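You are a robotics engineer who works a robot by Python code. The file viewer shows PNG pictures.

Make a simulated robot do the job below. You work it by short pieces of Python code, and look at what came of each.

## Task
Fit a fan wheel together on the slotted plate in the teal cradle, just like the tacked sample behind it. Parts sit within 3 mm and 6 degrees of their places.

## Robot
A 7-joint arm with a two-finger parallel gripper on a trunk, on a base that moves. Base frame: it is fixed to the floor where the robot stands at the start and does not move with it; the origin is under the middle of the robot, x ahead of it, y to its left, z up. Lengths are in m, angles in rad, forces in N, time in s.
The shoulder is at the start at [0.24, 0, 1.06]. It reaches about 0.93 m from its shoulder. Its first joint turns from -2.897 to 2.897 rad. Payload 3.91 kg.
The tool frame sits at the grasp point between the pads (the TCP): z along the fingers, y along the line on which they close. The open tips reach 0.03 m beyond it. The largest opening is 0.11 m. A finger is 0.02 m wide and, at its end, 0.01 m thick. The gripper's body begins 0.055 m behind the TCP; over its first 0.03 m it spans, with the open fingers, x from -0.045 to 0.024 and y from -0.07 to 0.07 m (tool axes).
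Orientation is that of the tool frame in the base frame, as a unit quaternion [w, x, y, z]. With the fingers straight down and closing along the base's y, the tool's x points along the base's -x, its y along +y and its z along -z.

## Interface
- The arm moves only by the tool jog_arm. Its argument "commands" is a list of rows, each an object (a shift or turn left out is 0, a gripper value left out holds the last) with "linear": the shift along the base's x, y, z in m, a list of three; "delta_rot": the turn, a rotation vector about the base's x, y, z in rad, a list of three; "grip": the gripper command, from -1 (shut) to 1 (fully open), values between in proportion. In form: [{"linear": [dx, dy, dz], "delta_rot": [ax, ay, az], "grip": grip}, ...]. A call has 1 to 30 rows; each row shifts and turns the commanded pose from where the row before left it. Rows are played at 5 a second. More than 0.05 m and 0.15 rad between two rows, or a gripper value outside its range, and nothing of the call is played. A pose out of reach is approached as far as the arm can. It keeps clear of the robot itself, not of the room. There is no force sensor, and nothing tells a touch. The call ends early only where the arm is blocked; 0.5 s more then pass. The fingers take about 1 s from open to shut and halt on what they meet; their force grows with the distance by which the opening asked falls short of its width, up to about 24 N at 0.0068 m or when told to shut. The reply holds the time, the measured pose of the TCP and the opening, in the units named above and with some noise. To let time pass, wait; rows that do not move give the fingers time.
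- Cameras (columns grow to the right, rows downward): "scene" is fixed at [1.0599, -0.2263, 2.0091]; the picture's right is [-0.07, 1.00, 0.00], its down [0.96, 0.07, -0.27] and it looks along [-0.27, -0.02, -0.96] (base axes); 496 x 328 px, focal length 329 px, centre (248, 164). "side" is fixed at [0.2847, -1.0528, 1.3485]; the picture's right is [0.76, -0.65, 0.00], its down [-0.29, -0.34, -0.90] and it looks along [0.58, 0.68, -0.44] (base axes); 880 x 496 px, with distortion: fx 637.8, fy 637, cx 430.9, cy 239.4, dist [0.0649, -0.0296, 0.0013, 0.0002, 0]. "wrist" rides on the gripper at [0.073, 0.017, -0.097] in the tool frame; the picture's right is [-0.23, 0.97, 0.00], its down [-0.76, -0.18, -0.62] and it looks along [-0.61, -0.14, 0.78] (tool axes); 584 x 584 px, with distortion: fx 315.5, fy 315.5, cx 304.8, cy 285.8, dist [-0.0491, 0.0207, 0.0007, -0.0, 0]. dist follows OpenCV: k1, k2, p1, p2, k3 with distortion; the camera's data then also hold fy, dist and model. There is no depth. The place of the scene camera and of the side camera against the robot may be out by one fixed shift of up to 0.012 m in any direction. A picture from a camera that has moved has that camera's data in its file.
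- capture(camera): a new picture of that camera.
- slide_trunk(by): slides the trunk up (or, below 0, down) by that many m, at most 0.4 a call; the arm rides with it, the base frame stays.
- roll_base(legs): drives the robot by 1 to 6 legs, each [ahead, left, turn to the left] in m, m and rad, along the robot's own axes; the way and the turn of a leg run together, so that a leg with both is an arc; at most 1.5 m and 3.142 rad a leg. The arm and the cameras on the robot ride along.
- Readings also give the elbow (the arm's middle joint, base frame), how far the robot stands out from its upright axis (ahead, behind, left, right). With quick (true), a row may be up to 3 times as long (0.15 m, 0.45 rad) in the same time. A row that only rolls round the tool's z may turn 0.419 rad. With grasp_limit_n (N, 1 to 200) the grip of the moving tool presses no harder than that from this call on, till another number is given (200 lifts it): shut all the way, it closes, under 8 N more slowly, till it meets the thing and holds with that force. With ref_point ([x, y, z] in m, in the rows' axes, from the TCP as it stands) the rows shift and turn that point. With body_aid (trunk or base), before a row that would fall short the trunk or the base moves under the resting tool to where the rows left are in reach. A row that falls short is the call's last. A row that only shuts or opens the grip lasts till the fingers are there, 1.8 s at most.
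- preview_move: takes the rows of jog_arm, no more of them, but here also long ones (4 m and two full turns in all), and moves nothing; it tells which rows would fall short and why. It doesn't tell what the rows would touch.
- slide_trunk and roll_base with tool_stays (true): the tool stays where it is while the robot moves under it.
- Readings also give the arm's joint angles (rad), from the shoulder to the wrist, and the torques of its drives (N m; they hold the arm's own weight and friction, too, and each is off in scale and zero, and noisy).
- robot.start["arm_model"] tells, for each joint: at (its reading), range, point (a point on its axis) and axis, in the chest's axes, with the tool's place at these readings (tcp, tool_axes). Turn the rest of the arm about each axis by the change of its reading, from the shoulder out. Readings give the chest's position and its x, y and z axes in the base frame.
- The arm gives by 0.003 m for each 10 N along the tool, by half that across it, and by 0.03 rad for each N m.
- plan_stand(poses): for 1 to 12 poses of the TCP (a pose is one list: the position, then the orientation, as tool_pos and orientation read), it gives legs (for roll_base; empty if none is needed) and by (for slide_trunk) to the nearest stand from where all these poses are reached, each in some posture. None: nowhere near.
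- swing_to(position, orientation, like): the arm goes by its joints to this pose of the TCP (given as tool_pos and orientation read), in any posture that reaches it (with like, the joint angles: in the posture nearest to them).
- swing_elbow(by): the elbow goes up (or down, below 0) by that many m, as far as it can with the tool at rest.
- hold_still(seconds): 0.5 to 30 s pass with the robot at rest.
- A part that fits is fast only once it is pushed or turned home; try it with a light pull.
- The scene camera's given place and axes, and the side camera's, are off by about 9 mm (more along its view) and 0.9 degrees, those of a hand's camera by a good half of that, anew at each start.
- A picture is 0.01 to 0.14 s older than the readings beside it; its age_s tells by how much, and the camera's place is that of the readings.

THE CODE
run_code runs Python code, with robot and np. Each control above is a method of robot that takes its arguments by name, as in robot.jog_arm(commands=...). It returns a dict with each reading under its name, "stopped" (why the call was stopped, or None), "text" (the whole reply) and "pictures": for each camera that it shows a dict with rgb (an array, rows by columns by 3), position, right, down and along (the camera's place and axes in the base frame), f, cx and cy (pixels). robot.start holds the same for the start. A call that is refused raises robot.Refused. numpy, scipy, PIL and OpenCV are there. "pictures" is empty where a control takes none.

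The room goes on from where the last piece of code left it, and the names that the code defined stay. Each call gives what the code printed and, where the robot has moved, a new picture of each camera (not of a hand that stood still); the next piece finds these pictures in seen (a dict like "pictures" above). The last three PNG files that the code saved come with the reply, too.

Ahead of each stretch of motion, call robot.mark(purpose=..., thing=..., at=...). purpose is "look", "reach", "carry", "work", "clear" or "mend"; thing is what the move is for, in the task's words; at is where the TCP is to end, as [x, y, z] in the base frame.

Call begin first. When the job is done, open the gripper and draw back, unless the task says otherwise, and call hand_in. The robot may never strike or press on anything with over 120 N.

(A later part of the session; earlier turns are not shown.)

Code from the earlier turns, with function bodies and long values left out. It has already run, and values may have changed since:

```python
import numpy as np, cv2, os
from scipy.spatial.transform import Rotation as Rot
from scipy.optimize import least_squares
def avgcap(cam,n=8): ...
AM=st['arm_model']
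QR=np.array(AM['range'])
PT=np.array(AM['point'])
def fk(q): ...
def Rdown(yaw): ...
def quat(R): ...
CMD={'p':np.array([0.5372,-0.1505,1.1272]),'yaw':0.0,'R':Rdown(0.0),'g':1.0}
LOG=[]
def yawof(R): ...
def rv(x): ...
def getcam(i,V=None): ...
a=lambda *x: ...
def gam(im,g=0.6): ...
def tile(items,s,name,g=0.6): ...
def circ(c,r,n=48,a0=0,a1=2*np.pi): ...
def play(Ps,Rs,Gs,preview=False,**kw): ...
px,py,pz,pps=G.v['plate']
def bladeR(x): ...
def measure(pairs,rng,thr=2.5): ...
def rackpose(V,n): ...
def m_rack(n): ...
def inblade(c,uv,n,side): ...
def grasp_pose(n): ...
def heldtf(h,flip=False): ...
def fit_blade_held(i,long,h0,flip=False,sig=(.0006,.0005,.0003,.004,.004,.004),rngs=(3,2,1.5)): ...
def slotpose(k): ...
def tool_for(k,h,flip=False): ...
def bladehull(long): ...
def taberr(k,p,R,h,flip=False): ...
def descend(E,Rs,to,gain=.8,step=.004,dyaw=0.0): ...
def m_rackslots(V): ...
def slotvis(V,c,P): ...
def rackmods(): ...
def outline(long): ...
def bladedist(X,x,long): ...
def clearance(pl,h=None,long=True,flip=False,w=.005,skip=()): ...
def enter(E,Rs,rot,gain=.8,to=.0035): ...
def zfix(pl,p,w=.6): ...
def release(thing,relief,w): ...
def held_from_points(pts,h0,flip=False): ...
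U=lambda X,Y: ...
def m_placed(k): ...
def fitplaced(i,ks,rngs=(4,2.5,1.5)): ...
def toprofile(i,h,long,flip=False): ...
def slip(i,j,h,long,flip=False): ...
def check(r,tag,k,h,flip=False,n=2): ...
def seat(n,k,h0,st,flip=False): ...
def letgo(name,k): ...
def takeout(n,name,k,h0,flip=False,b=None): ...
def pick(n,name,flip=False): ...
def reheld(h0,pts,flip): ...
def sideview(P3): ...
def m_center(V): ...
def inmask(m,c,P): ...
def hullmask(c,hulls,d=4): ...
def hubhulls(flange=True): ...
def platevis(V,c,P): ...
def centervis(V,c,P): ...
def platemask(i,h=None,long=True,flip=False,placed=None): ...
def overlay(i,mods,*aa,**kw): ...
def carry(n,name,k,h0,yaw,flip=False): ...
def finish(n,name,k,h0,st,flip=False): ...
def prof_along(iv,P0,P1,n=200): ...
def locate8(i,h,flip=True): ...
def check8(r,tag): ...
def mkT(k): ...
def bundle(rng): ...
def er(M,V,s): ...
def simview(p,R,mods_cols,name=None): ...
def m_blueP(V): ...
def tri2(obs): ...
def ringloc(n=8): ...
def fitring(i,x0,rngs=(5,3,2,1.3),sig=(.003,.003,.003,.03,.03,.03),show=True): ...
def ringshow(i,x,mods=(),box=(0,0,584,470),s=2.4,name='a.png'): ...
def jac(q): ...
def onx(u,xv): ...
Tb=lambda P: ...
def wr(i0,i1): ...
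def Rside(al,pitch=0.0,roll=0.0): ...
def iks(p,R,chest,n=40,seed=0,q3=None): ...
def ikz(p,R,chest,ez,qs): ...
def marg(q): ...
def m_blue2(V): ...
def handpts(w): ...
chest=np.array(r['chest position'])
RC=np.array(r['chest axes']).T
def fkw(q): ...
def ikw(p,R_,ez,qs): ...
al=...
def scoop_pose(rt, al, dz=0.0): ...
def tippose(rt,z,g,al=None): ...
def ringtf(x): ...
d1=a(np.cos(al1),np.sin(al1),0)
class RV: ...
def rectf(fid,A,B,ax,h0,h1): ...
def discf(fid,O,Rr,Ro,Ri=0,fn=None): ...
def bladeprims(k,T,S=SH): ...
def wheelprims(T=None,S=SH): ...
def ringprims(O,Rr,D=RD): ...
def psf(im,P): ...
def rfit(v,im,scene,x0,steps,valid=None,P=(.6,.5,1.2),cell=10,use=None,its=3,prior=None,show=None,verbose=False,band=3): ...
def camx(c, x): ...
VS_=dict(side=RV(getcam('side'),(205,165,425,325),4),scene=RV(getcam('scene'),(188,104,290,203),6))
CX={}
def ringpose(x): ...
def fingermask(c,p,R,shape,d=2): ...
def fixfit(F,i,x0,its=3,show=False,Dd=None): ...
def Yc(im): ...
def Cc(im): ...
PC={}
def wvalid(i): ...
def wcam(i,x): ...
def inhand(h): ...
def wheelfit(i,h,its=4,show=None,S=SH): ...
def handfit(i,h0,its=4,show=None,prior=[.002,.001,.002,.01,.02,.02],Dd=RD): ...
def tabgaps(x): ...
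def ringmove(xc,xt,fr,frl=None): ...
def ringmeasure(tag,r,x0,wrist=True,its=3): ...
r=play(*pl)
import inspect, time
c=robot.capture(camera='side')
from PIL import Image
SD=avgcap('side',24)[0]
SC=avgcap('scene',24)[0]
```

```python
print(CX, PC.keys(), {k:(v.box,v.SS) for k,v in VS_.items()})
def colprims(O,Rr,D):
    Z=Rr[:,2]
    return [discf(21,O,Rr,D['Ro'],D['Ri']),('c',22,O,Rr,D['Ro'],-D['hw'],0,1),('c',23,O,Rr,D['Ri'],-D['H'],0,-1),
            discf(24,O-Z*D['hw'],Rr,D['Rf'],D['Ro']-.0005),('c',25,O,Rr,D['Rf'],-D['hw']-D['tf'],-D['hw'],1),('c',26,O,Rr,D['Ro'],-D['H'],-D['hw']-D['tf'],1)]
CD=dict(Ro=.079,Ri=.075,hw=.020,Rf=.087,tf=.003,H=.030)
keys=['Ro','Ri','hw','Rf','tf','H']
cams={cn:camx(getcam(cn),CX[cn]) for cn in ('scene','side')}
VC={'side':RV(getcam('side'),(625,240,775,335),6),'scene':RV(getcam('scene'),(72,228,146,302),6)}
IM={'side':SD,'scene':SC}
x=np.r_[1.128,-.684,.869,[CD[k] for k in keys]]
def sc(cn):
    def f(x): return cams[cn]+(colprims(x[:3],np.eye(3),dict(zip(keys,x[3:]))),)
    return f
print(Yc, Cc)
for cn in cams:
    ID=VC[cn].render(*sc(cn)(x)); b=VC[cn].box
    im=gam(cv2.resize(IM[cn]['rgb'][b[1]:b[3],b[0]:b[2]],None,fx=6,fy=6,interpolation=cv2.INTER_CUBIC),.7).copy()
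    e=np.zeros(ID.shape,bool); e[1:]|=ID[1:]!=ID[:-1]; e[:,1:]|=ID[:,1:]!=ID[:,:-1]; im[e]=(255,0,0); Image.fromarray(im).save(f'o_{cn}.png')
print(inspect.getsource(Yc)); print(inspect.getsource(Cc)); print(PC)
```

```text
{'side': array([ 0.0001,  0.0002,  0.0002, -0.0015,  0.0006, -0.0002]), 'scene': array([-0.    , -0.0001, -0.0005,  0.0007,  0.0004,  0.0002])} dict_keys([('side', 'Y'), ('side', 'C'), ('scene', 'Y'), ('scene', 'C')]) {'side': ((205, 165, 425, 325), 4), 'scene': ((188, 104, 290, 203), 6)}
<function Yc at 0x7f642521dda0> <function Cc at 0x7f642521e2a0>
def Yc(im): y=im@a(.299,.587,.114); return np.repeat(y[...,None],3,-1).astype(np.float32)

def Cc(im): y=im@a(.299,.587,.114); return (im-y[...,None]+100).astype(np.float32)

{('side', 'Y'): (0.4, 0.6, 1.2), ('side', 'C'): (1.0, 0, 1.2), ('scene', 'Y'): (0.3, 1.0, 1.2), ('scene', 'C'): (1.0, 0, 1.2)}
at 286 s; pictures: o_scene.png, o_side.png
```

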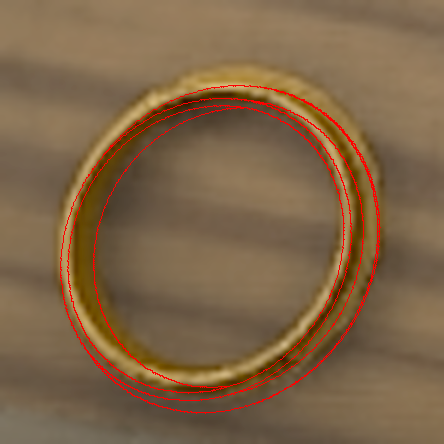

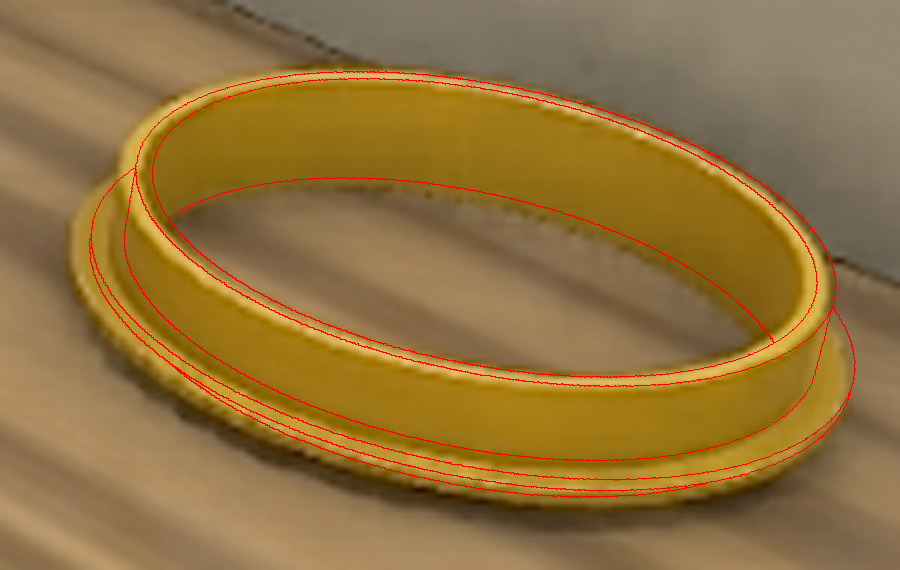

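```python
x=np.r_[1.119,-.684,.870,.0795,.075,.022,.088,.003,.032]
def jfit(x,scf,views,imgs,steps,prior,x00,its=6,cell=12,show=False,chs=('Y',)):
    for it in range(its):
        Hs=np.diag(1/np.array(prior)**2); g=-Hs@(x-x00); cs=[]
        for cn in views:
            for ch in chs:
                f=Yc if ch=='Y' else Cc
                xx,Hm,c=rfit(views[cn],f(imgs[cn]['f32']),scf(cn),x,steps,P=PC[cn,ch],cell=cell,its=1,prior=np.ones(len(x))*.01,show=(f'f_{cn}.png',5,0 if cn=='side' else 1) if (show and it==its-1 and ch=='Y') else None)
                g=g+(Hm+np.eye(len(x))/.01**2)@((xx-x)/1.15); Hs=Hs+Hm; cs.append(round(c,3))
        x=x+np.linalg.solve(Hs,g)
        print(cs,(x*1e3).round(2))
    print('sd',(np.sqrt(np.diag(np.linalg.inv(Hs)))*1e3).round(2))
    return x
x=jfit(x,sc,VC,IM,np.ones(9)*.0005,[.02,.02,.01,.002,.002,.004,.003,.001,.004],x.copy(),its=8,show=True)
xc0=x.copy()
```

```text
[np.float64(1.786), np.float64(1.143)] [1119.14 -684.21  870.31   79.28   74.79   22.06   88.17    2.84   32.82]
[np.float64(1.658), np.float64(1.141)] [1119.3  -684.32  870.8    79.19   74.59   22.22   88.29    2.4    33.64]
[np.float64(1.152), np.float64(1.14)] [1119.48 -684.35  871.54   79.24   74.46   22.39   88.31    2.52   34.59]
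[np.float64(1.015), np.float64(1.14)] [1119.6  -684.47  871.81   79.32   74.39   21.99   88.37    3.06   35.11]
[np.float64(0.972), np.float64(1.143)] [1119.68 -684.6   871.89   79.36   74.38   21.73   88.5     3.34   35.64]
[np.float64(0.96), np.float64(1.141)] [1119.72 -684.65  871.93   79.36   74.39   21.7    88.55    3.39   36.11]
[np.float64(0.955), np.float64(1.149)] [1119.73 -684.68  871.94   79.37   74.4    21.69   88.58    3.4    36.41]
[np.float64(0.952), np.float64(1.145)] [1119.73 -684.7   871.95   79.38   74.4    21.69   88.59    3.4    36.61]
sd [0.05 0.03 0.03 0.03 0.03 0.05 0.06 0.08 0.1 ]
at 286 s; pictures: f_side.png, f_scene.png
```

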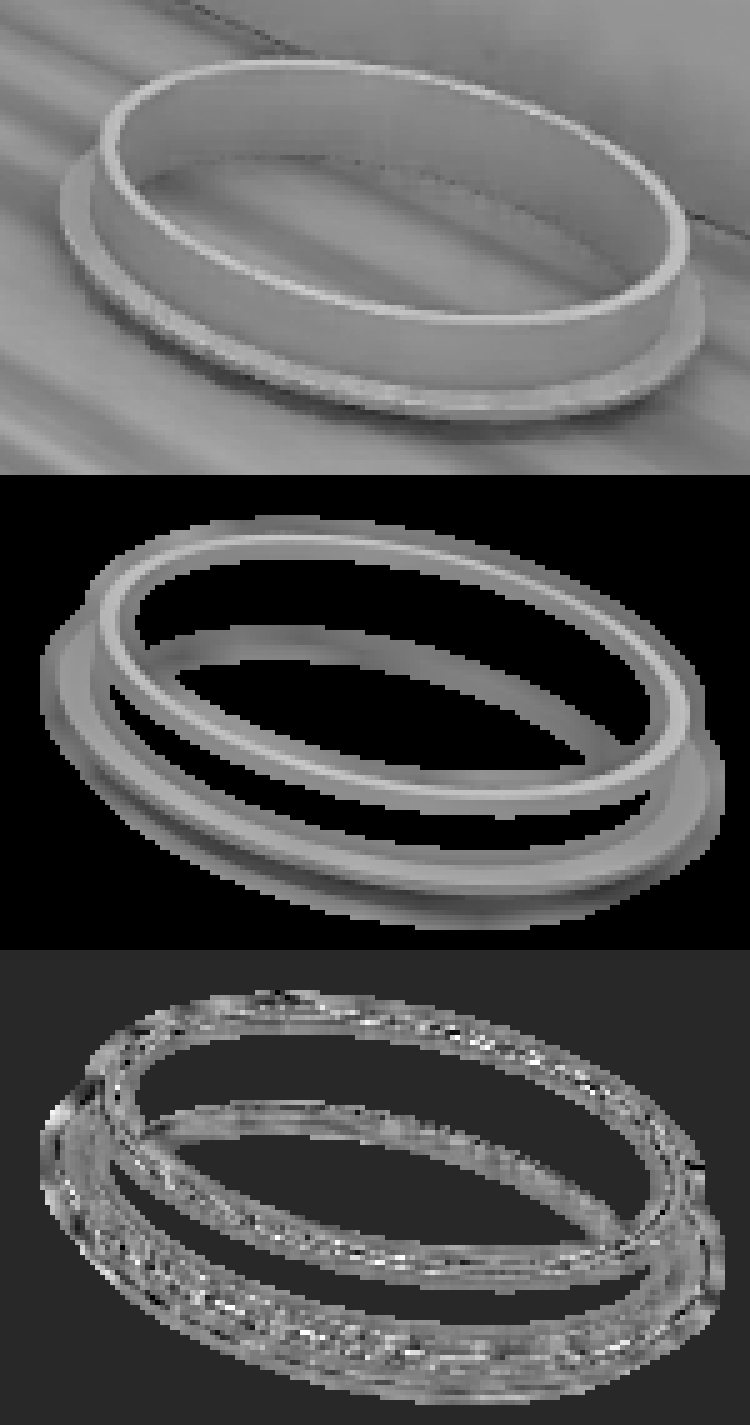

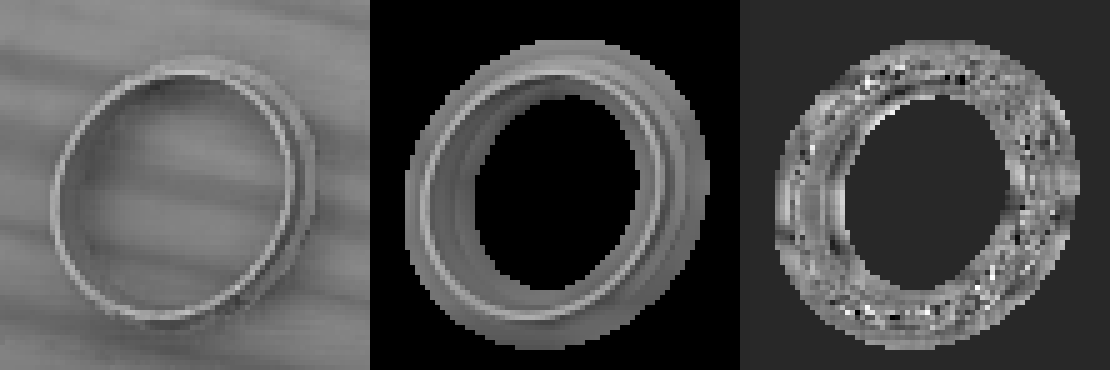

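```python
print(QR, np.round(PT,3), AM['tcp'])
x=jfit(xc0,sc,VC,IM,np.ones(9)*.0005,[.02,.02,.01,.002,.002,.004,.003,.001,.004],xc0.copy(),its=4,chs=('Y','C'))
xc1=x.copy()
cs,cd=getcam('scene'),getcam('side')
for uv in [(667,188),(760,193),(765,268),(660,262)]: print('foot',cs.onz(np.array(uv)/2,0.03).round(3))
print('leg',cd.onz(np.array([290,683])/1.5,0).round(3), cd.onz(np.array([262,640])/1.5,0).round(3))
for uv in [(120,177),(886,295),(400,220),(0,500),(0,563),(600,650)]: print('table',cs.onz(np.array(uv)/2,0.838).round(3))
for uv in [(848,300),(1319,492),(1150,428)]: print('wallfoot',cd.onz(np.array(uv)/1.5,0.838).round(3))
CC=xc1[:3].copy()
yaw=1.218; u=a(-np.sin(yaw),np.cos(yaw),0)
Pg=CC+u*.0815+a(0,0,.002); Pw=a(px,py,.9371+.025)+u*.0815+a(0,0,.002)
print(Pg,Pw)
print(robot.plan_stand(poses=[list(map(float,np.r_[p,quat(Rdown(yaw))])) for p in (Pg,Pg+a(0,0,.12),Pw,Pw+a(0,0,.08))]))
```

```text
[[-2.8623  2.8623]
 [-1.1519  2.1642]
 [-2.5656  2.5656]
 [ 0.0349  2.5656]
 [-2.8623  2.8623]
 [-2.0071  2.0071]
 [-3.002   3.002 ]] [[ 0.1    0.     0.1  ]
 [ 0.1    0.     0.   ]
 [ 0.177 -0.066  0.037]
 [ 0.369 -0.193  0.146]
 [ 0.371 -0.086  0.202]
 [ 0.32   0.143  0.271]
 [ 0.32   0.143  0.201]] [0.32, 0.1433, 0.0664]
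[np.float64(0.951), np.float64(0.157), np.float64(1.148), np.float64(0.215)] [1119.7  -684.74  871.99   79.37   74.42   21.78   88.42    3.41   36.64]
[np.float64(0.95), np.float64(0.157), np.float64(1.152), np.float64(0.213)] [1119.67 -684.76  872.02   79.36   74.42   21.81   88.34    3.43   36.65]
[np.float64(0.951), np.float64(0.158), np.float64(1.149), np.float64(0.215)] [1119.66 -684.78  872.03   79.35   74.42   21.83   88.3     3.43   36.66]
[np.float64(0.952), np.float64(0.157), np.float64(1.152), np.float64(0.215)] [1119.67 -684.78  872.03   79.34   74.43   21.85   88.28    3.43   36.66]
sd [0.04 0.02 0.03 0.02 0.02 0.04 0.05 0.07 0.09]
foot [-0.038  0.275  0.03 ]
foot [-0.043  0.585  0.03 ]
foot [0.225 0.591 0.03 ]
foot [0.23  0.253 0.03 ]
leg [0.659 0.41  0.   ] [0.663 0.558 0.   ]
table [ 0.472 -1.009  0.838]
table [0.607 0.483 0.838]
table [ 0.523 -0.446  0.838]
table [ 1.097 -1.069  0.838]
table [ 1.197 -1.04   0.838]
table [ 1.256 -0.036  0.838]
wallfoot [ 1.269 -0.318  0.838]
wallfoot [ 1.228 -0.885  0.838]
wallfoot [ 1.229 -0.736  0.838]
[ 1.0432 -0.6566  0.874 ] [ 0.6362 -0.2518  0.9641]
{'stopped': None, 'text': 'legs: [[0.225, -0.9, 0.0]]\nby: -0.1', 'legs': [[0.225, -0.9, 0.0]], 'by': -0.1, 'pictures': {}}
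at 286 s; pictures: scene, wrist, side
```

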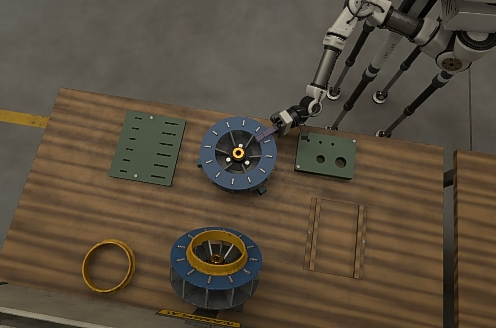

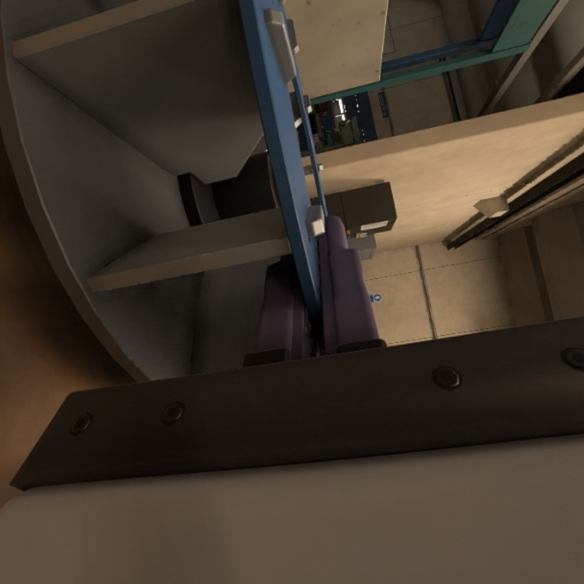

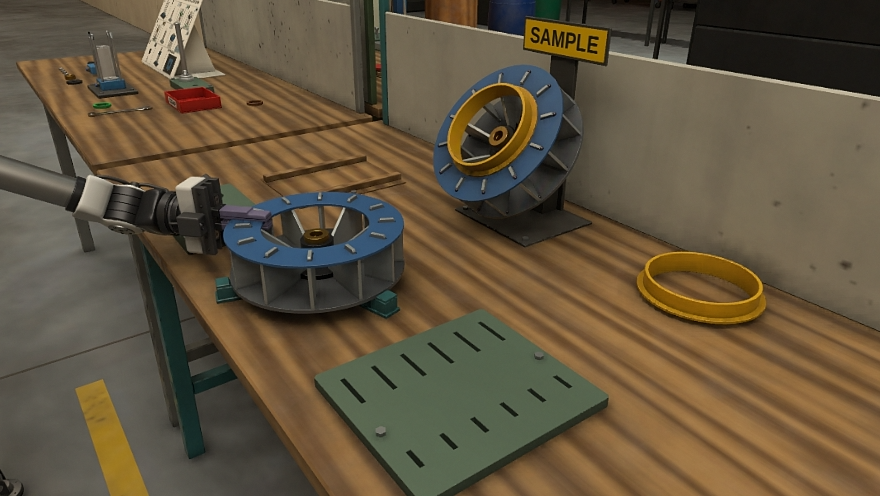

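```python
for L in LOG[::7]:
    d=L[2]; print(np.round(d['tool_pos'],2),'elb',np.round(d['elbow'],2),'chest',np.round(d['chest position'],3),np.round(d['joint angles'],2))
def segd(P,A,B):
    t=np.clip(((P-A)@(B-A))/((B-A)@(B-A)),0,1); return np.linalg.norm(P-(A+t[:,None]*(B-A)),axis=1)
cpos=getcam('side').pos
def vis(q,ch):
    t,R_,pts=fk(q); pts=pts+ch; t=t+ch
    T=circ(a(px,py,.94),.085,24)[0]; out=[]
    for X in T:
        P=cpos+np.linspace(0,1,120)[:,None]*(X-cpos)
        d=min(segd(P,pts[1],pts[3]).min()-.06,segd(P,pts[3],pts[5]).min()-.055,segd(P,pts[0]+a(0,0,.1),pts[1]-a(0,0,.04)).min()-.08,segd(P,ch-a(.05,0,.6),ch+a(-.05,0,.3)).min()-.16)
        out.append(d>0)
    return np.mean(out)
for bx,by in [(.19,-.33),(.18,-.4),(.17,-.47),(.16,-.55),(.15,-.62)]:
  for dirn in (129.77,159.77,189.77):
    yaw=np.radians(dirn-90); u=a(-np.sin(yaw),np.cos(yaw),0); ch=a(bx+.1416,by,1.0585)
    Pg=CC+u*.0815+a(0,0,.002); Pw=a(px,py,.9371+.025)+u*.0815+a(0,0,.012)
    q1,e1=ikz(Pg,Rdown(yaw),ch,1.14,a(.6,1.7,-1.5,1.0,1.7,-1.6,0.3))
    s=f'{bx},{by},{dirn}: grasp {q1.round(2)} e{e1:.3f}'
    for ez in (1.14,1.22):
        q2,e2=ikz(Pw,Rdown(yaw),ch,ez,a(.6,1.7,-1.5,2.2,1.7,-1.6,0.9)); s+=f' | {q2.round(2)} e{e2:.3f} vis {vis(q2,ch):.2f}'
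    print(s)
```

```text
[ 0.7  -0.17  1.19] elb [ 0.57 -0.5   1.23] chest [ 0.219 -0.295  1.06 ] [ 0.78  1.99 -0.89  2.   -1.33  1.87 -1.78]
[ 0.71 -0.28  0.92] elb [ 0.52 -0.59  1.1 ] chest [ 0.219 -0.295  1.06 ] [ 1.06  1.67 -1.44  2.17 -1.42  1.62 -1.92]
[ 0.67 -0.28  0.91] elb [ 0.51 -0.6   1.1 ] chest [ 0.218 -0.295  1.06 ] [ 1.1   1.66 -1.44  2.3  -1.42  1.62 -1.84]
[ 0.73 -0.32  0.91] elb [ 0.5  -0.6   1.11] chest [ 0.218 -0.295  1.06 ] [ 1.12  1.71 -1.49  2.12 -1.41  1.56 -1.  ]
[0.7  0.02 0.92] elb [ 0.67 -0.35  1.13] chest [ 0.219 -0.294  1.057] [ 0.25  1.78 -1.55  1.83 -1.36  1.53  0.11]
[ 0.59 -0.55  0.97] elb [ 0.25 -0.65  1.12] chest [ 0.219 -0.294  1.063] [ 1.87  1.7  -1.31  2.18 -1.32  1.7  -1.13]
[ 0.63 -0.56  0.97] elb [ 0.28 -0.65  1.13] chest [ 0.219 -0.294  1.061] [ 1.77  1.77 -1.38  2.08 -1.3   1.64 -1.14]
[ 0.8  -0.24  0.94] elb [ 0.59 -0.53  1.11] chest [ 0.219 -0.294  1.06 ] [ 0.82  1.68 -1.44  1.84 -1.44  1.67 -2.53]
[ 0.62 -0.32  0.93] elb [ 0.43 -0.63  1.16] chest [ 0.219 -0.295  1.06 ] [ 1.35  1.83 -1.42  2.44 -1.29  1.47  0.66]
[ 0.63 -0.22  0.93] elb [ 0.53 -0.57  1.15] chest [ 0.218 -0.294  1.059] [ 1.02  1.82 -1.43  2.39 -1.29  1.48  1.99]
[ 0.72 -0.18  0.93] elb [ 0.6  -0.51  1.12] chest [ 0.218 -0.295  1.061] [ 0.75  1.72 -1.45  2.07 -1.39  1.65 -0.15]
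[ 0.65 -0.37  0.93] elb [ 0.4  -0.63  1.15] chest [ 0.217 -0.294  1.059] [ 1.42  1.82 -1.44  2.34 -1.31  1.49 -0.03]
[ 0.76 -0.38  0.93] elb [ 0.48 -0.61  1.13] chest [ 0.217 -0.294  1.059] [ 1.2   1.76 -1.5   1.99 -1.37  1.55 -1.2 ]
[ 0.71 -0.69  0.97] elb [ 0.35 -0.65  1.13] chest [ 0.218 -0.295  1.06 ] [ 1.58  1.77 -1.48  1.56 -1.38  1.67 -1.49]
[ 0.75 -0.69  0.97] elb [ 0.4  -0.64  1.11] chest [ 0.219 -0.294  1.06 ] [ 1.45  1.71 -1.44  1.39 -1.46  1.73 -1.52]
[ 0.79 -0.69  0.91] elb [ 0.43 -0.64  1.1 ] chest [ 0.219 -0.294  1.058] [ 1.34  1.68 -1.56  1.27 -1.47  1.61  1.59]
[ 0.77 -0.19  0.93] elb [ 0.6  -0.51  1.11] chest [ 0.218 -0.294  1.059] [ 0.75  1.7  -1.47  1.91 -1.41  1.62  0.22]
[0.86 0.15 1.01] elb [ 0.6  -0.08  1.15] chest [ 0.218 -0.293  1.06 ] [-0.55  1.83 -1.81  0.29 -1.28  1.75  2.27]
[ 0.65 -0.2   0.96] elb [0.22 0.09 1.13] chest [0.248 0.426 1.058] [ 2.01  1.82 -2.03  1.8  -0.5  -0.73 -2.34]
0.19,-0.33,129.77: grasp [ 0.66  1.87 -2.43  0.7   2.44 -1.33 -0.9 ] e0.000 | [ 0.87  1.76 -1.16  2.54  2.01 -1.64  1.03] e0.000 vis 0.50 | [ 0.97  2.   -1.21  2.54  2.1  -1.41  0.91] e0.000 vis 1.00
0.19,-0.33,159.77: grasp [ 0.78  1.86 -2.29  0.77  2.31 -1.34 -1.43] e0.000 | [ 0.98  1.76 -1.11  2.57  2.09 -1.66  0.43] e0.190 vis 0.38 | [ 1.1   2.01 -1.15  2.57  2.18 -1.43  0.29] e0.190 vis 1.00
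0.19,-0.33,189.77: grasp [ 0.7   1.84 -2.57  0.56  2.57 -1.36 -2.14] e0.000 | [ 1.17  1.77 -1.09  2.57  2.13 -1.67 -0.27] e0.304 vis 0.00 | [ 1.3   2.01 -1.13  2.57  2.21 -1.44 -0.43] e0.304 vis 1.00
0.18,-0.4,129.77: grasp [ 0.69  1.85 -2.16  0.86  2.18 -1.35 -0.67] e0.000 | [ 0.6   1.77 -1.23  2.41  1.95 -1.64  1.16] e0.000 vis 0.33 | [ 0.68  2.01 -1.31  2.41  2.06 -1.41  1.06] e0.000 vis 0.79
0.18,-0.4,159.77: grasp [ 0.8   1.85 -2.07  0.95  2.1  -1.35 -1.2 ] e0.000 | [ 0.71  1.76 -1.17  2.52  2.   -1.64  0.65] e0.000 vis 0.21 | [ 0.81  2.   -1.23  2.52  2.09 -1.41  0.53] e0.000 vis 0.71
0.18,-0.4,189.77: grasp [ 0.79  1.86 -2.19  0.84  2.21 -1.34 -1.86] e0.000 | [ 0.87  1.76 -1.13  2.57  2.05 -1.64  0.01] e0.061 vis 0.00 | [ 0.99  2.   -1.18  2.57  2.13 -1.41 -0.12] e0.061 vis 0.62
0.17,-0.47,129.77: grasp [ 0.64  1.85 -2.08  0.94  2.1  -1.35 -0.52] e0.000 | [ 0.37  1.77 -1.3   2.25  1.9  -1.65  1.22] e0.000 vis 0.12 | [ 0.43  2.02 -1.4   2.25  2.02 -1.41  1.13] e0.000 vis 0.54
0.17,-0.47,159.77: grasp [ 0.76  1.84 -2.    1.05  2.02 -1.36 -1.04] e0.000 | [ 0.46  1.77 -1.25  2.37  1.94 -1.64  0.74] e0.000 vis 0.00 | [ 0.53  2.01 -1.33  2.37  2.05 -1.41  0.64] e0.000 vis 0.46
0.17,-0.47,189.77: grasp [ 0.78  1.84 -2.04  0.98  2.07 -1.35 -1.66] e0.000 | [ 0.61  1.76 -1.21  2.46  1.97 -1.64  0.16] e0.000 vis 0.00 | [ 0.69  2.01 -1.27  2.46  2.07 -1.41  0.05] e0.000 vis 0.33
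0.16,-0.55,129.77: grasp [ 0.53  1.84 -2.06  0.97  2.08 -1.35 -0.38] e0.000 | [ 0.14  1.78 -1.37  2.03  1.85 -1.65  1.23] e0.000 vis 0.00 | [ 0.17  2.03 -1.52  2.03  2.01 -1.42  1.15] e0.000 vis 0.29
0.16,-0.55,159.77: grasp [ 0.67  1.84 -1.96  1.1   1.99 -1.36 -0.89] e0.000 | [ 0.22  1.78 -1.33  2.17  1.88 -1.65  0.77] e0.000 vis 0.00 | [ 0.27  2.02 -1.45  2.17  2.01 -1.42  0.68] e0.000 vis 0.21
0.16,-0.55,189.77: grasp [ 0.72  1.84 -1.98  1.07  2.01 -1.36 -1.49] e0.000 | [ 0.34  1.77 -1.29  2.28  1.91 -1.65  0.24] e0.000 vis 0.00 | [ 0.4   2.02 -1.39  2.28  2.03 -1.41  0.14] e0.000 vis 0.00
0.15,-0.62,129.77: grasp [ 0.4   1.85 -2.1   0.92  2.12 -1.35 -0.31] e0.000 | [-0.05  1.79 -1.43  1.81  1.81 -1.66  1.2 ] e0.000 vis 0.00 | [-0.04  2.04 -1.62  1.81  2.02 -1.41  1.11] e0.000 vis 0.00
0.15,-0.62,159.77: grasp [ 0.55  1.84 -1.97  1.09  2.   -1.36 -0.78] e0.000 | [ 0.03  1.78 -1.39  1.97  1.84 -1.65  0.75] e0.000 vis 0.00 | [ 0.05  2.03 -1.55  1.97  2.01 -1.42  0.66] e0.000 vis 0.00
0.15,-0.62,189.77: grasp [ 0.62  1.84 -1.97  1.09  2.   -1.36 -1.37] e0.000 | [ 0.14  1.78 -1.35  2.09  1.86 -1.65  0.24] e0.000 vis 0.00 | [ 0.18  2.03 -1.49  2.09  2.01 -1.42  0.15] e0.000 vis 0.00
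at 286 s; pictures: none, as the robot has not moved
```

```python
from scipy.spatial.transform import Slerp
p0=a(.6493,-.1971,.9368); R0=CMD['R'].copy(); zt=R0[:,2].copy(); zt[2]=0; zt/=np.linalg.norm(zt)
P1=p0-zt*.072+a(0,0,.005); PA=a(.69,.08,1.06); yawA=1.9; RA=Rdown(yawA)
print('rot angle',Rot.from_matrix(RA@R0.T).magnitude())
t=np.linspace(0,1,400)[:,None]
Bz=(1-t)**3*P1+3*(1-t)**2*t*(P1-zt*.02+a(0,0,.02))+3*(1-t)*t**2*(P1+a(-.01,.06,.13))+t**3*PA
X=np.concatenate([np.linspace(p0,P1,80)[:-1],Bz]); ds=np.linalg.norm(np.diff(X,axis=0),axis=1); S_=np.r_[0,np.cumsum(ds)]
uu=np.clip((S_-.095)/(S_[-1]-.095),0,1); U=uu*uu*(3-2*uu)*.5+uu*.5
ang=Rot.from_matrix(RA@R0.T).magnitude(); sm=(S_[1:]+S_[:-1])/2
vel=np.minimum(np.where(sm<.07,.022,.045),np.minimum(np.sqrt(.008**2+2*.008*sm),np.sqrt(.012**2+2*.016*(S_[-1]-sm))))
dt=np.maximum(ds/vel,ang*np.diff(U)/.143); T_=np.r_[0,np.cumsum(dt)]; n=int(np.ceil(T_[-1])); tt=np.linspace(0,T_[-1],n+1)[1:]
PsA=list(np.stack([np.interp(tt,T_,X[:,k]) for k in range(3)],1)); sl=Slerp([0,1],Rot.from_matrix([R0,RA])); RsA=list(sl(np.clip(np.interp(tt,T_,U),0,1)).as_matrix())
print(n,S_[-1])
q=np.array(r['joint angles'])
for P,R_ in zip(PsA,RsA):
    q,e=ikw(P,R_,1.12,q); H=handpts(.03)@R_.T+P
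    dw=np.hypot(H[:,0]-px,H[:,1]-py); dwh=np.hypot(np.maximum(dw-.135,0),np.maximum(H[:,2]-.943,0)).min()
    dt_=np.linalg.norm(np.maximum(np.maximum(a(.596,-.07,0)-H,H-a(.76,.147,.88)),0),axis=1).min()
    print(P.round(3),q.round(2),round(e,3),'wheel',dwh.round(3),'tray',dt_.round(3),'zmin',H[:,2].min().round(3))
print(play(PsA,RsA,[CMD['g']]*n,preview=True)['text'])
```

```text
rot angle 2.3051898303851344
21 0.3594929943281863
[ 0.642 -0.188  0.938] [ 1.99  1.79 -2.08  1.82 -0.51 -0.81 -2.35] 0.0 wheel 0.0 tray 0.017 zmin 0.867
[ 0.63  -0.173  0.939] [ 2.04  1.79 -2.07  1.89 -0.52 -0.83 -2.38] 0.0 wheel 0.0 tray 0.016 zmin 0.868
[ 0.616 -0.155  0.94 ] [ 2.1   1.79 -2.06  1.96 -0.52 -0.85 -2.41] 0.0 wheel 0.0 tray 0.014 zmin 0.87
[ 0.603 -0.138  0.946] [ 2.16  1.79 -2.03  2.04 -0.52 -0.86 -2.45] 0.0 wheel 0.016 tray 0.013 zmin 0.876
[ 0.599 -0.12   0.973] [ 2.22  1.77 -1.92  2.14 -0.32 -0.88 -2.6 ] 0.0 wheel 0.033 tray 0.027 zmin 0.903
[ 0.601 -0.107  0.99 ] [ 2.22  1.77 -1.81  2.2  -0.07 -0.97 -2.71] 0.0 wheel 0.049 tray 0.05 zmin 0.921
[ 0.604 -0.095  1.003] [ 2.2   1.76 -1.72  2.24  0.14 -1.09 -2.77] 0.0 wheel 0.063 tray 0.07 zmin 0.936
[ 0.607 -0.084  1.013] [ 2.16  1.75 -1.63  2.25  0.32 -1.22 -2.79] 0.0 wheel 0.076 tray 0.081 zmin 0.951
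[ 0.611 -0.073  1.022] [ 2.11  1.74 -1.55  2.24  0.49 -1.35 -2.78] 0.0 wheel 0.089 tray 0.089 zmin 0.965
[ 0.615 -0.062  1.029] [ 2.06  1.73 -1.48  2.22  0.63 -1.47 -2.75] 0.0 wheel 0.101 tray 0.1 zmin 0.979
[ 0.62  -0.052  1.036] [ 2.    1.73 -1.41  2.18  0.76 -1.58 -2.7 ] 0.0 wheel 0.112 tray 0.113 zmin 0.993
[ 0.625 -0.041  1.041] [ 1.94  1.72 -1.36  2.13  0.88 -1.69 -2.65] 0.0 wheel 0.123 tray 0.123 zmin 1.003
[ 0.63  -0.03   1.046] [ 1.89  1.72 -1.31  2.08  0.98 -1.78 -2.58] 0.0 wheel 0.134 tray 0.127 zmin 1.007
[ 0.635 -0.019  1.05 ] [ 1.84  1.71 -1.27  2.02  1.09 -1.85 -2.5 ] 0.0 wheel 0.144 tray 0.131 zmin 1.011
[ 0.641 -0.007  1.053] [ 1.79  1.71 -1.23  1.96  1.19 -1.92 -2.41] 0.0 wheel 0.152 tray 0.135 zmin 1.015
[0.647 0.005 1.056] [ 1.75  1.71 -1.2   1.9   1.29 -1.97 -2.32] 0.0 wheel 0.161 tray 0.138 zmin 1.018
[0.654 0.017 1.058] [ 1.71  1.7  -1.18  1.84  1.39 -2.   -2.21] 0.0 wheel 0.17 tray 0.142 zmin 1.022
[0.662 0.031 1.06 ] [ 1.68  1.71 -1.17  1.79  1.5  -2.01 -2.1 ] 0.0 wheel 0.182 tray 0.145 zmin 1.025
[0.67  0.046 1.061] [ 1.66  1.71 -1.16  1.75  1.6  -2.01 -1.98] 0.0 wheel 0.195 tray 0.148 zmin 1.028
[0.68  0.063 1.061] [ 1.63  1.7  -1.15  1.71  1.69 -2.   -1.86] 0.0 wheel 0.212 tray 0.15 zmin 1.03
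[0.69 0.08 1.06] [ 1.62  1.7  -1.15  1.7   1.77 -1.97 -1.76] 0.0 wheel 0.221 tray 0.151 zmin 1.031
would fall short: row 4, 5, 6, 7, 8, 9, 10, 11, 12, 13, 14, 15, 16 (row 4: the arm would meet the robot's body; short by 0.009 m and 0.0 rad; another posture of the arm reaches the last pose; with body_aid the robot looks for a place from which the rows are in reach)
at 286 s; pictures: scene, wrist, side
```

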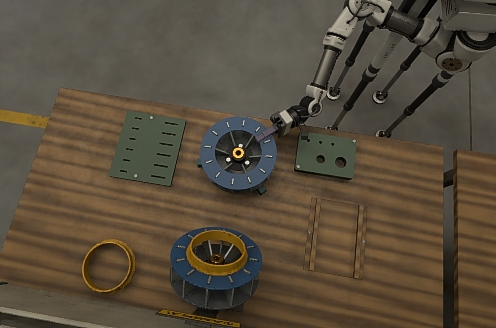

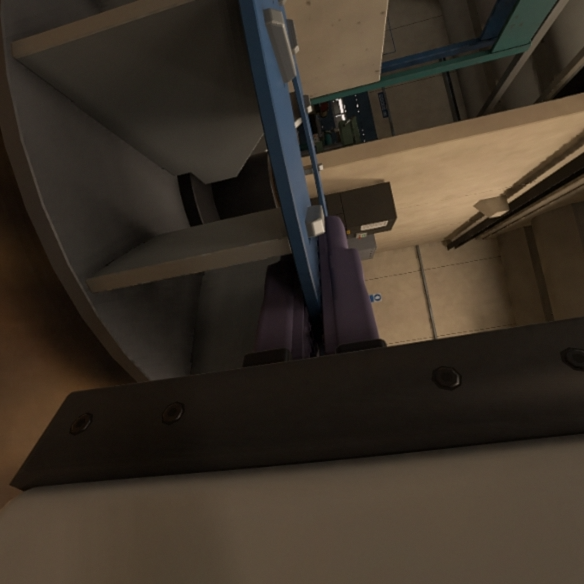

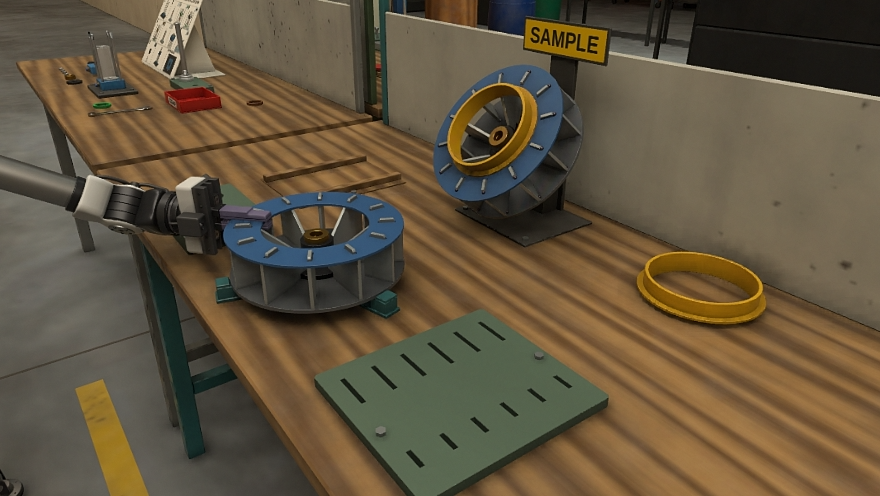

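```python
from scipy.interpolate import PchipInterpolator as PI
al0=np.arctan2(zt[1],zt[0]); dR0=R0@Rside(al0).T
Tp0=p0+R0[:,2]*.029; xt=a(-zt[1],zt[0],0); rad=np.radians
def mkpath(K,vlow=.02):
    K=np.array(K); f=PI(np.arange(len(K)),K); s=np.linspace(0,len(K)-1,500); V=f(s)
    Rs=[(rv(Rot.from_matrix(dR0).as_rotvec()*max(0,1-si/2))@Rside(v[3],v[4],v[5])) for v,si in zip(V,s)]
    X=np.array([v[:3]-R_[:,2]*.029 for v,R_ in zip(V,Rs)]); RR=Rot.from_matrix(Rs); da=(RR[1:]*RR[:-1].inv()).magnitude()
    ds=np.linalg.norm(np.diff(X,axis=0),axis=1); S_=np.r_[0,np.cumsum(ds)]; sm=(S_[1:]+S_[:-1])/2
    vel=np.minimum(np.where(sm<.07,vlow,.045),np.minimum(np.sqrt(.008**2+2*.008*sm),np.sqrt(.012**2+2*.016*(S_[-1]-sm))))
    dt=np.maximum(ds/vel,da/.143); T_=np.r_[0,np.cumsum(dt)]; n=int(np.ceil(T_[-1])); tt=np.linspace(0,T_[-1],n+1)[1:]
    return list(np.stack([np.interp(tt,T_,X[:,k]) for k in range(3)],1)),list(Slerp(T_,RR)(np.minimum(tt,T_[-1])).as_matrix())
K=[np.r_[Tp0,al0,0,0],np.r_[Tp0-zt*.032,al0-rad(1),rad(4),0],np.r_[Tp0-zt*.068+a(0,0,.001),al0-rad(7),rad(17),0],
   np.r_[Tp0-zt*.078+xt*.02+a(0,0,.04),al0-rad(17),rad(42),.12],np.r_[.675,-.04,1.02,al0-rad(22),rad(75),.65],np.r_[.69,.08,1.03,al0-rad(22),rad(90),1.5]]
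PsA,RsA=mkpath(K); n=len(PsA)
q=np.array(r['joint angles']); WOP=.034
def dense(w):
    L=[[sx*.0105,sy*(w/2+t),z] for sx in(-1,0,1) for sy in(-1,1) for t in (0,.0095) for z in np.linspace(-.045,.029,16)]
    return np.array(L)
for P,R_ in zip(PsA,RsA):
    q,e=ikw(P,R_,1.12,q); H=np.r_[handpts(WOP),dense(WOP)]@R_.T+P
    dw=np.hypot(H[:,0]-px,H[:,1]-py); dring=np.hypot(np.maximum(dw-.131,0),np.maximum(np.abs(H[:,2]-.935)-.002,0)).min()
    an=(np.arctan2(H[:,1]-py,H[:,0]-px)-pps+np.pi/12)%(np.pi/6)-np.pi/12
    dbl=np.linalg.norm(np.c_[np.maximum(np.abs(dw*np.sin(an))-.002,0),np.maximum(dw-.128,0),np.maximum(H[:,2]-.942,0)],axis=1).min()
    dt_=np.linalg.norm(np.maximum(np.maximum(a(.596,-.07,0)-H,H-a(.76,.147,.88)),0),axis=1).min()
    print(P.round(3),q.round(2),round(e,3),'ring',dring.round(3),'blade',dbl.round(3),'tray',dt_.round(3),'zmin',H[:,2].min().round(3))
print(n,yawof(RsA[-1]),play(PsA,RsA,[CMD['g']]*n,preview=True)['text'])
```

```text
[ 0.642 -0.188  0.937] [ 2.    1.79 -2.08  1.83 -0.49 -0.8  -2.37] 0.0 ring 0.013 blade 0.007 tray 0.016 zmin 0.868
[ 0.631 -0.173  0.939] [ 2.06  1.78 -2.02  1.9  -0.39 -0.78 -2.49] 0.0 ring 0.012 blade 0.011 tray 0.016 zmin 0.872
[ 0.618 -0.158  0.942] [ 2.12  1.78 -1.95  1.99 -0.19 -0.77 -2.68] 0.0 ring 0.012 blade 0.018 tray 0.014 zmin 0.881
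[ 0.611 -0.144  0.946] [ 2.15  1.77 -1.85  2.04  0.12 -0.82 -2.93] 0.0 ring 0.018 blade 0.024 tray 0.014 zmin 0.894
[ 0.614 -0.137  0.956] [ 2.12  1.86 -1.82  2.05  0.4  -0.86 -3.  ] 0.001 ring 0.022 blade 0.027 tray 0.033 zmin 0.912
[ 0.618 -0.134  0.971] [ 2.06  2.01 -1.83  2.02  0.67 -0.85 -3.  ] 0.002 ring 0.026 blade 0.03 tray 0.059 zmin 0.933
[ 0.623 -0.13   0.986] [ 2.    2.16 -1.87  1.97  0.95 -0.8  -3.  ] 0.034 ring 0.035 blade 0.035 tray 0.085 zmin 0.947
[ 0.628 -0.124  1.   ] [ 1.97  2.16 -1.83  1.95  1.1  -0.88 -3.  ] 0.241 ring 0.047 blade 0.046 tray 0.097 zmin 0.96
[ 0.636 -0.112  1.011] [ 1.95  2.16 -1.77  1.93  1.26 -0.96 -3.  ] 0.354 ring 0.062 blade 0.062 tray 0.1 zmin 0.971
[ 0.645 -0.097  1.022] [ 1.92  2.16 -1.72  1.88  1.43 -1.06 -3.  ] 0.383 ring 0.077 blade 0.075 tray 0.104 zmin 0.982
[ 0.654 -0.081  1.031] [ 1.89  2.14 -1.65  1.82  1.57 -1.18 -3.  ] 0.342 ring 0.09 blade 0.087 tray 0.112 zmin 0.992
[ 0.662 -0.064  1.039] [ 1.84  1.95 -1.47  1.73  1.57 -1.46 -3.  ] 0.201 ring 0.101 blade 0.103 tray 0.121 zmin 1.001
[ 0.669 -0.045  1.045] [ 1.74  1.71 -1.23  1.64  1.44 -1.78 -2.99] 0.0 ring 0.114 blade 0.121 tray 0.129 zmin 1.009
[ 0.675 -0.026  1.049] [ 1.71  1.71 -1.21  1.63  1.5  -1.84 -2.84] 0.0 ring 0.129 blade 0.139 tray 0.135 zmin 1.015
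[ 0.679 -0.007  1.052] [ 1.68  1.71 -1.19  1.62  1.56 -1.88 -2.68] 0.0 ring 0.145 blade 0.155 tray 0.139 zmin 1.019
[0.682 0.011 1.055] [ 1.66  1.7  -1.18  1.62  1.61 -1.91 -2.51] 0.0 ring 0.161 blade 0.171 tray 0.143 zmin 1.023
[0.685 0.029 1.057] [ 1.65  1.7  -1.17  1.63  1.66 -1.94 -2.33] 0.0 ring 0.178 blade 0.189 tray 0.146 zmin 1.026
[0.688 0.046 1.058] [ 1.63  1.7  -1.16  1.65  1.7  -1.95 -2.15] 0.0 ring 0.196 blade 0.207 tray 0.148 zmin 1.028
[0.689 0.064 1.059] [ 1.62  1.7  -1.16  1.67  1.74 -1.96 -1.97] 0.0 ring 0.214 blade 0.22 tray 0.149 zmin 1.029
[0.69  0.08  1.059] [ 1.62  1.7  -1.15  1.7   1.77 -1.96 -1.79] 0.0 ring 0.227 blade 0.228 tray 0.15 zmin 1.03
20 1.9259639580886416 would fall short: row 4, 5, 6, 7, 8, 9, 10, 11, 12, 13, 14 (row 4: the arm would meet the robot's body; short by 0.015 m and 0.122 rad; another posture of the arm reaches the last pose; with body_aid the robot looks for a place from which the rows are in reach)
at 286 s; pictures: scene, wrist, side
```

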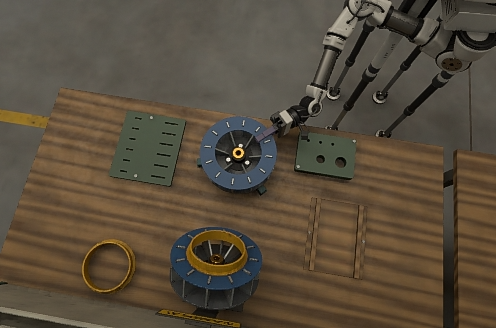

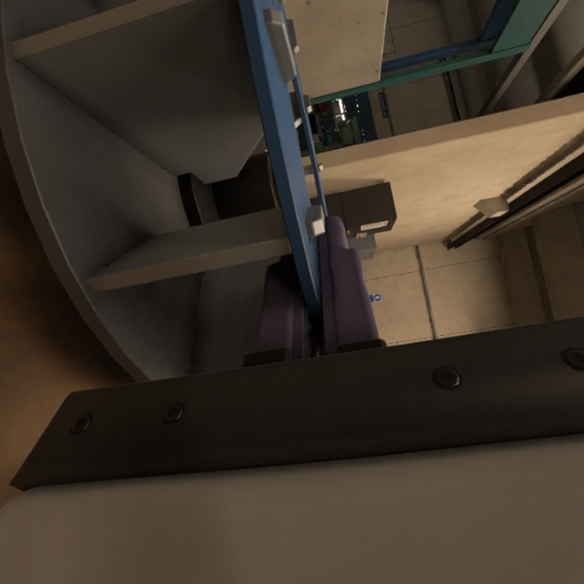

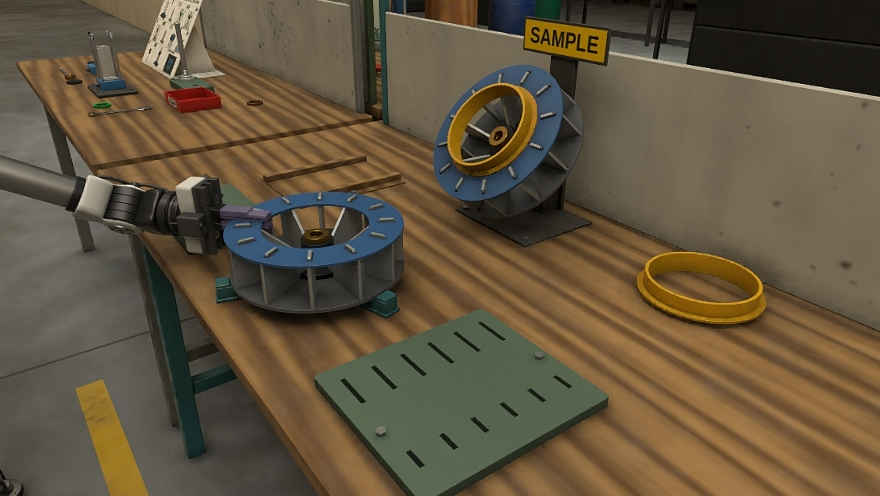

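```python
from scipy.interpolate import BSpline
qs0,e=ikw(p0,R0,1.1135,np.array(r['joint angles'])); print(qs0,e)
WOP=.05
HB=np.array([[x,sy*.07,z] for x in(-.045,.024) for sy in(-1,1) for z in np.linspace(-.11,-.055,6)]+[[.062*np.cos(t),.062*np.sin(t),z] for t in np.arange(8)*np.pi/4 for z in(-.205,-.17,-.13)])
HP=np.r_[handpts(WOP),dense(WOP),HB]
def clear(P,R_):
    H=HP@R_.T+P; dw=np.hypot(H[:,0]-px,H[:,1]-py)
    def sd(D): return (np.linalg.norm(np.maximum(D,0),axis=1)+np.minimum(D.max(1),0)).min()
    an=(np.arctan2(H[:,1]-py,H[:,0]-px)-pps+np.pi/12)%(np.pi/6)-np.pi/12
    return np.array([sd(np.c_[dw-.131,np.abs(H[:,2]-.935)-.002]),sd(np.c_[np.abs(dw*np.sin(an))-.002,dw-.128,H[:,2]-.942]),sd(np.maximum(a(.596,-.07,0)-H,H-a(.76,.147,.876))),sd(np.c_[dw-.135,H[:,2]-.87]),H[:,2].min()-.84])
qe,e=ikw(a(.70,.08,1.04),Rdown(1.9),1.14,a(1.62,1.7,-1.15,1.7,1.77,-1.96,-1.79)); print(qe,e)
NC=8; kn=np.r_[[0]*3,np.linspace(0,1,NC-2),[1]*3]; ss=np.linspace(0,1,40); Bm=BSpline.design_matrix(ss,kn,3).toarray()
def Qof(x): return Bm@np.r_[[qs0],x.reshape(-1,7),[qe]]
def res(x):
    Q=Qof(x); F=[fkw(q) for q in Q]; P=np.array([f[0] for f in F]); RR=Rot.from_matrix([f[1] for f in F]); ez=np.array([f[2][3,2] for f in F])
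    dv=(RR[1:]*RR[:-1].inv()).as_rotvec(); C=np.array([clear(f[0],f[1]) for f in F])
    lim=np.c_[np.full(40,.011),np.minimum(.0065+ss*.03,.012),np.full(40,.013),np.full(40,.015),np.full(40,.02)]; lim[:,0]+=np.clip(ss-.3,0,1)*.05
    return np.r_[np.diff(P,axis=0).ravel()*20,dv.ravel()*3,np.diff(P,2,axis=0).ravel()*100,np.diff(dv,axis=0).ravel()*10,np.maximum(lim-C,0).ravel()*400,
      np.maximum(Q[:,0]-2.07,0)*40,np.maximum(-2.85-Q[:,6],0)*20,np.maximum(-1.9-Q[:,5],0)*10,np.maximum(Q[:,5]+.55,0)*10,(ez-(1.1135+ss*.025))*60]
Qi=np.array([[2.05,1.78,-2.03,1.9,-.45,-.78,-2.42],[2.1,1.78,-1.92,2.0,-.2,-.8,-2.6],[2.07,1.76,-1.7,2.05,.3,-1.,-2.8],[2.0,1.74,-1.5,2.0,.8,-1.3,-2.8],[1.85,1.74,-1.35,1.85,1.3,-1.6,-2.5],[1.7,1.75,-1.25,1.75,1.65,-1.85,-2.0]])
t0=time.time(); so=least_squares(res,Qi.ravel(),max_nfev=25); print(so.cost,time.time()-t0)
Q=Qof(so.x)
for q in Q[::2]:
    P,R_,pts=fkw(q); print(P.round(3),q.round(2),(clear(P,R_)*1e3).round(0),'head',np.degrees(np.arctan2(R_[1,2],R_[0,2])).round(0),'pitch',np.degrees(-np.arcsin(R_[2,2])).round(0),pts[3,2].round(3))
```

```text
[ 1.9737  1.7704 -2.0731  1.7801 -0.5121 -0.7889 -2.3543] 8.998028627877338e-09
[ 1.6353  1.7685 -1.2624  1.7051  1.8166 -1.8431 -1.779 ] 8.090744166882707e-08
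89.63067668056362 19.07639169692993
[ 0.649 -0.197  0.937] [ 1.97  1.77 -2.07  1.78 -0.51 -0.79 -2.35] [21.  4. 16. 26. 26.] head -52.0 pitch -0.0 1.113
[ 0.632 -0.183  0.945] [ 2.05  1.78 -2.02  1.87 -0.4  -0.75 -2.57] [12.  9. 24. 34. 36.] head -52.0 pitch 3.0 1.12
[ 0.634 -0.171  0.944] [ 2.07  1.78 -1.99  1.91 -0.34 -0.76 -2.7 ] [12. 12. 19. 34. 36.] head -53.0 pitch 5.0 1.12
[ 0.646 -0.164  0.946] [ 2.04  1.77 -1.97  1.92 -0.28 -0.79 -2.76] [10. -1.  8. 35. 39.] head -53.0 pitch 5.0 1.117
[ 0.66  -0.164  0.961] [ 2.01  1.76 -1.93  1.92 -0.21 -0.85 -2.78] [-2. -2. 20. 50. 53.] head -55.0 pitch 4.0 1.115
[ 0.671 -0.168  0.992] [ 1.99  1.76 -1.86  1.91 -0.1  -0.91 -2.78] [15. 11. 52. 70. 85.] head -59.0 pitch 3.0 1.117
[ 0.677 -0.171  1.029] [ 1.97  1.77 -1.76  1.9   0.04 -0.98 -2.77] [ 47.  46.  86.  95. 117.] head -63.0 pitch 3.0 1.122
[ 0.678 -0.169  1.056] [ 1.96  1.77 -1.67  1.9   0.19 -1.04 -2.76] [ 66.  66. 112. 121. 143.] head -66.0 pitch 6.0 1.127
[ 0.677 -0.159  1.063] [ 1.95  1.78 -1.6   1.91  0.34 -1.11 -2.75] [ 85.  82. 121. 137. 153.] head -68.0 pitch 11.0 1.131
[ 0.676 -0.143  1.046] [ 1.95  1.77 -1.58  1.94  0.49 -1.16 -2.75] [ 66.  66. 108. 133. 144.] head -69.0 pitch 18.0 1.131
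[ 0.674 -0.121  1.016] [ 1.94  1.77 -1.58  1.97  0.63 -1.21 -2.75] [ 41.  51.  89. 103. 125.] head -69.0 pitch 26.0 1.13
[ 0.67  -0.099  0.987] [ 1.93  1.77 -1.58  1.99  0.77 -1.26 -2.74] [ 48.  50.  72.  86. 102.] head -70.0 pitch 34.0 1.128
[ 0.667 -0.078  0.971] [ 1.92  1.76 -1.57  2.    0.9  -1.32 -2.72] [50. 50. 50. 92. 85.] head -71.0 pitch 41.0 1.128
[ 0.667 -0.061  0.971] [ 1.89  1.76 -1.53  1.98  1.02 -1.39 -2.67] [ 59.  65.  50. 106.  86.] head -73.0 pitch 47.0 1.129
[ 0.67  -0.046  0.981] [ 1.86  1.76 -1.48  1.95  1.14 -1.47 -2.59] [ 75.  83.  62. 121.  98.] head -74.0 pitch 52.0 1.131
[ 0.675 -0.029  0.996] [ 1.83  1.76 -1.42  1.91  1.26 -1.56 -2.49] [ 95. 104.  79. 140. 115.] head -75.0 pitch 58.0 1.133
[ 0.68  -0.008  1.009] [ 1.78  1.76 -1.36  1.86  1.38 -1.64 -2.37] [118. 130.  95. 159. 131.] head -76.0 pitch 65.0 1.135
[0.684 0.016 1.019] [ 1.74  1.76 -1.32  1.82  1.5  -1.73 -2.21] [145. 159. 108. 182. 144.] head -78.0 pitch 72.0 1.135
[0.689 0.042 1.028] [ 1.69  1.76 -1.28  1.77  1.63 -1.8  -2.04] [176. 190. 119. 207. 155.] head -81.0 pitch 79.0 1.136
[0.696 0.067 1.036] [ 1.65  1.76 -1.27  1.73  1.75 -1.84 -1.87] [207. 209. 130. 235. 166.] head -85.0 pitch 86.0 1.138
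at 286 s; pictures: none, as the robot has not moved
```

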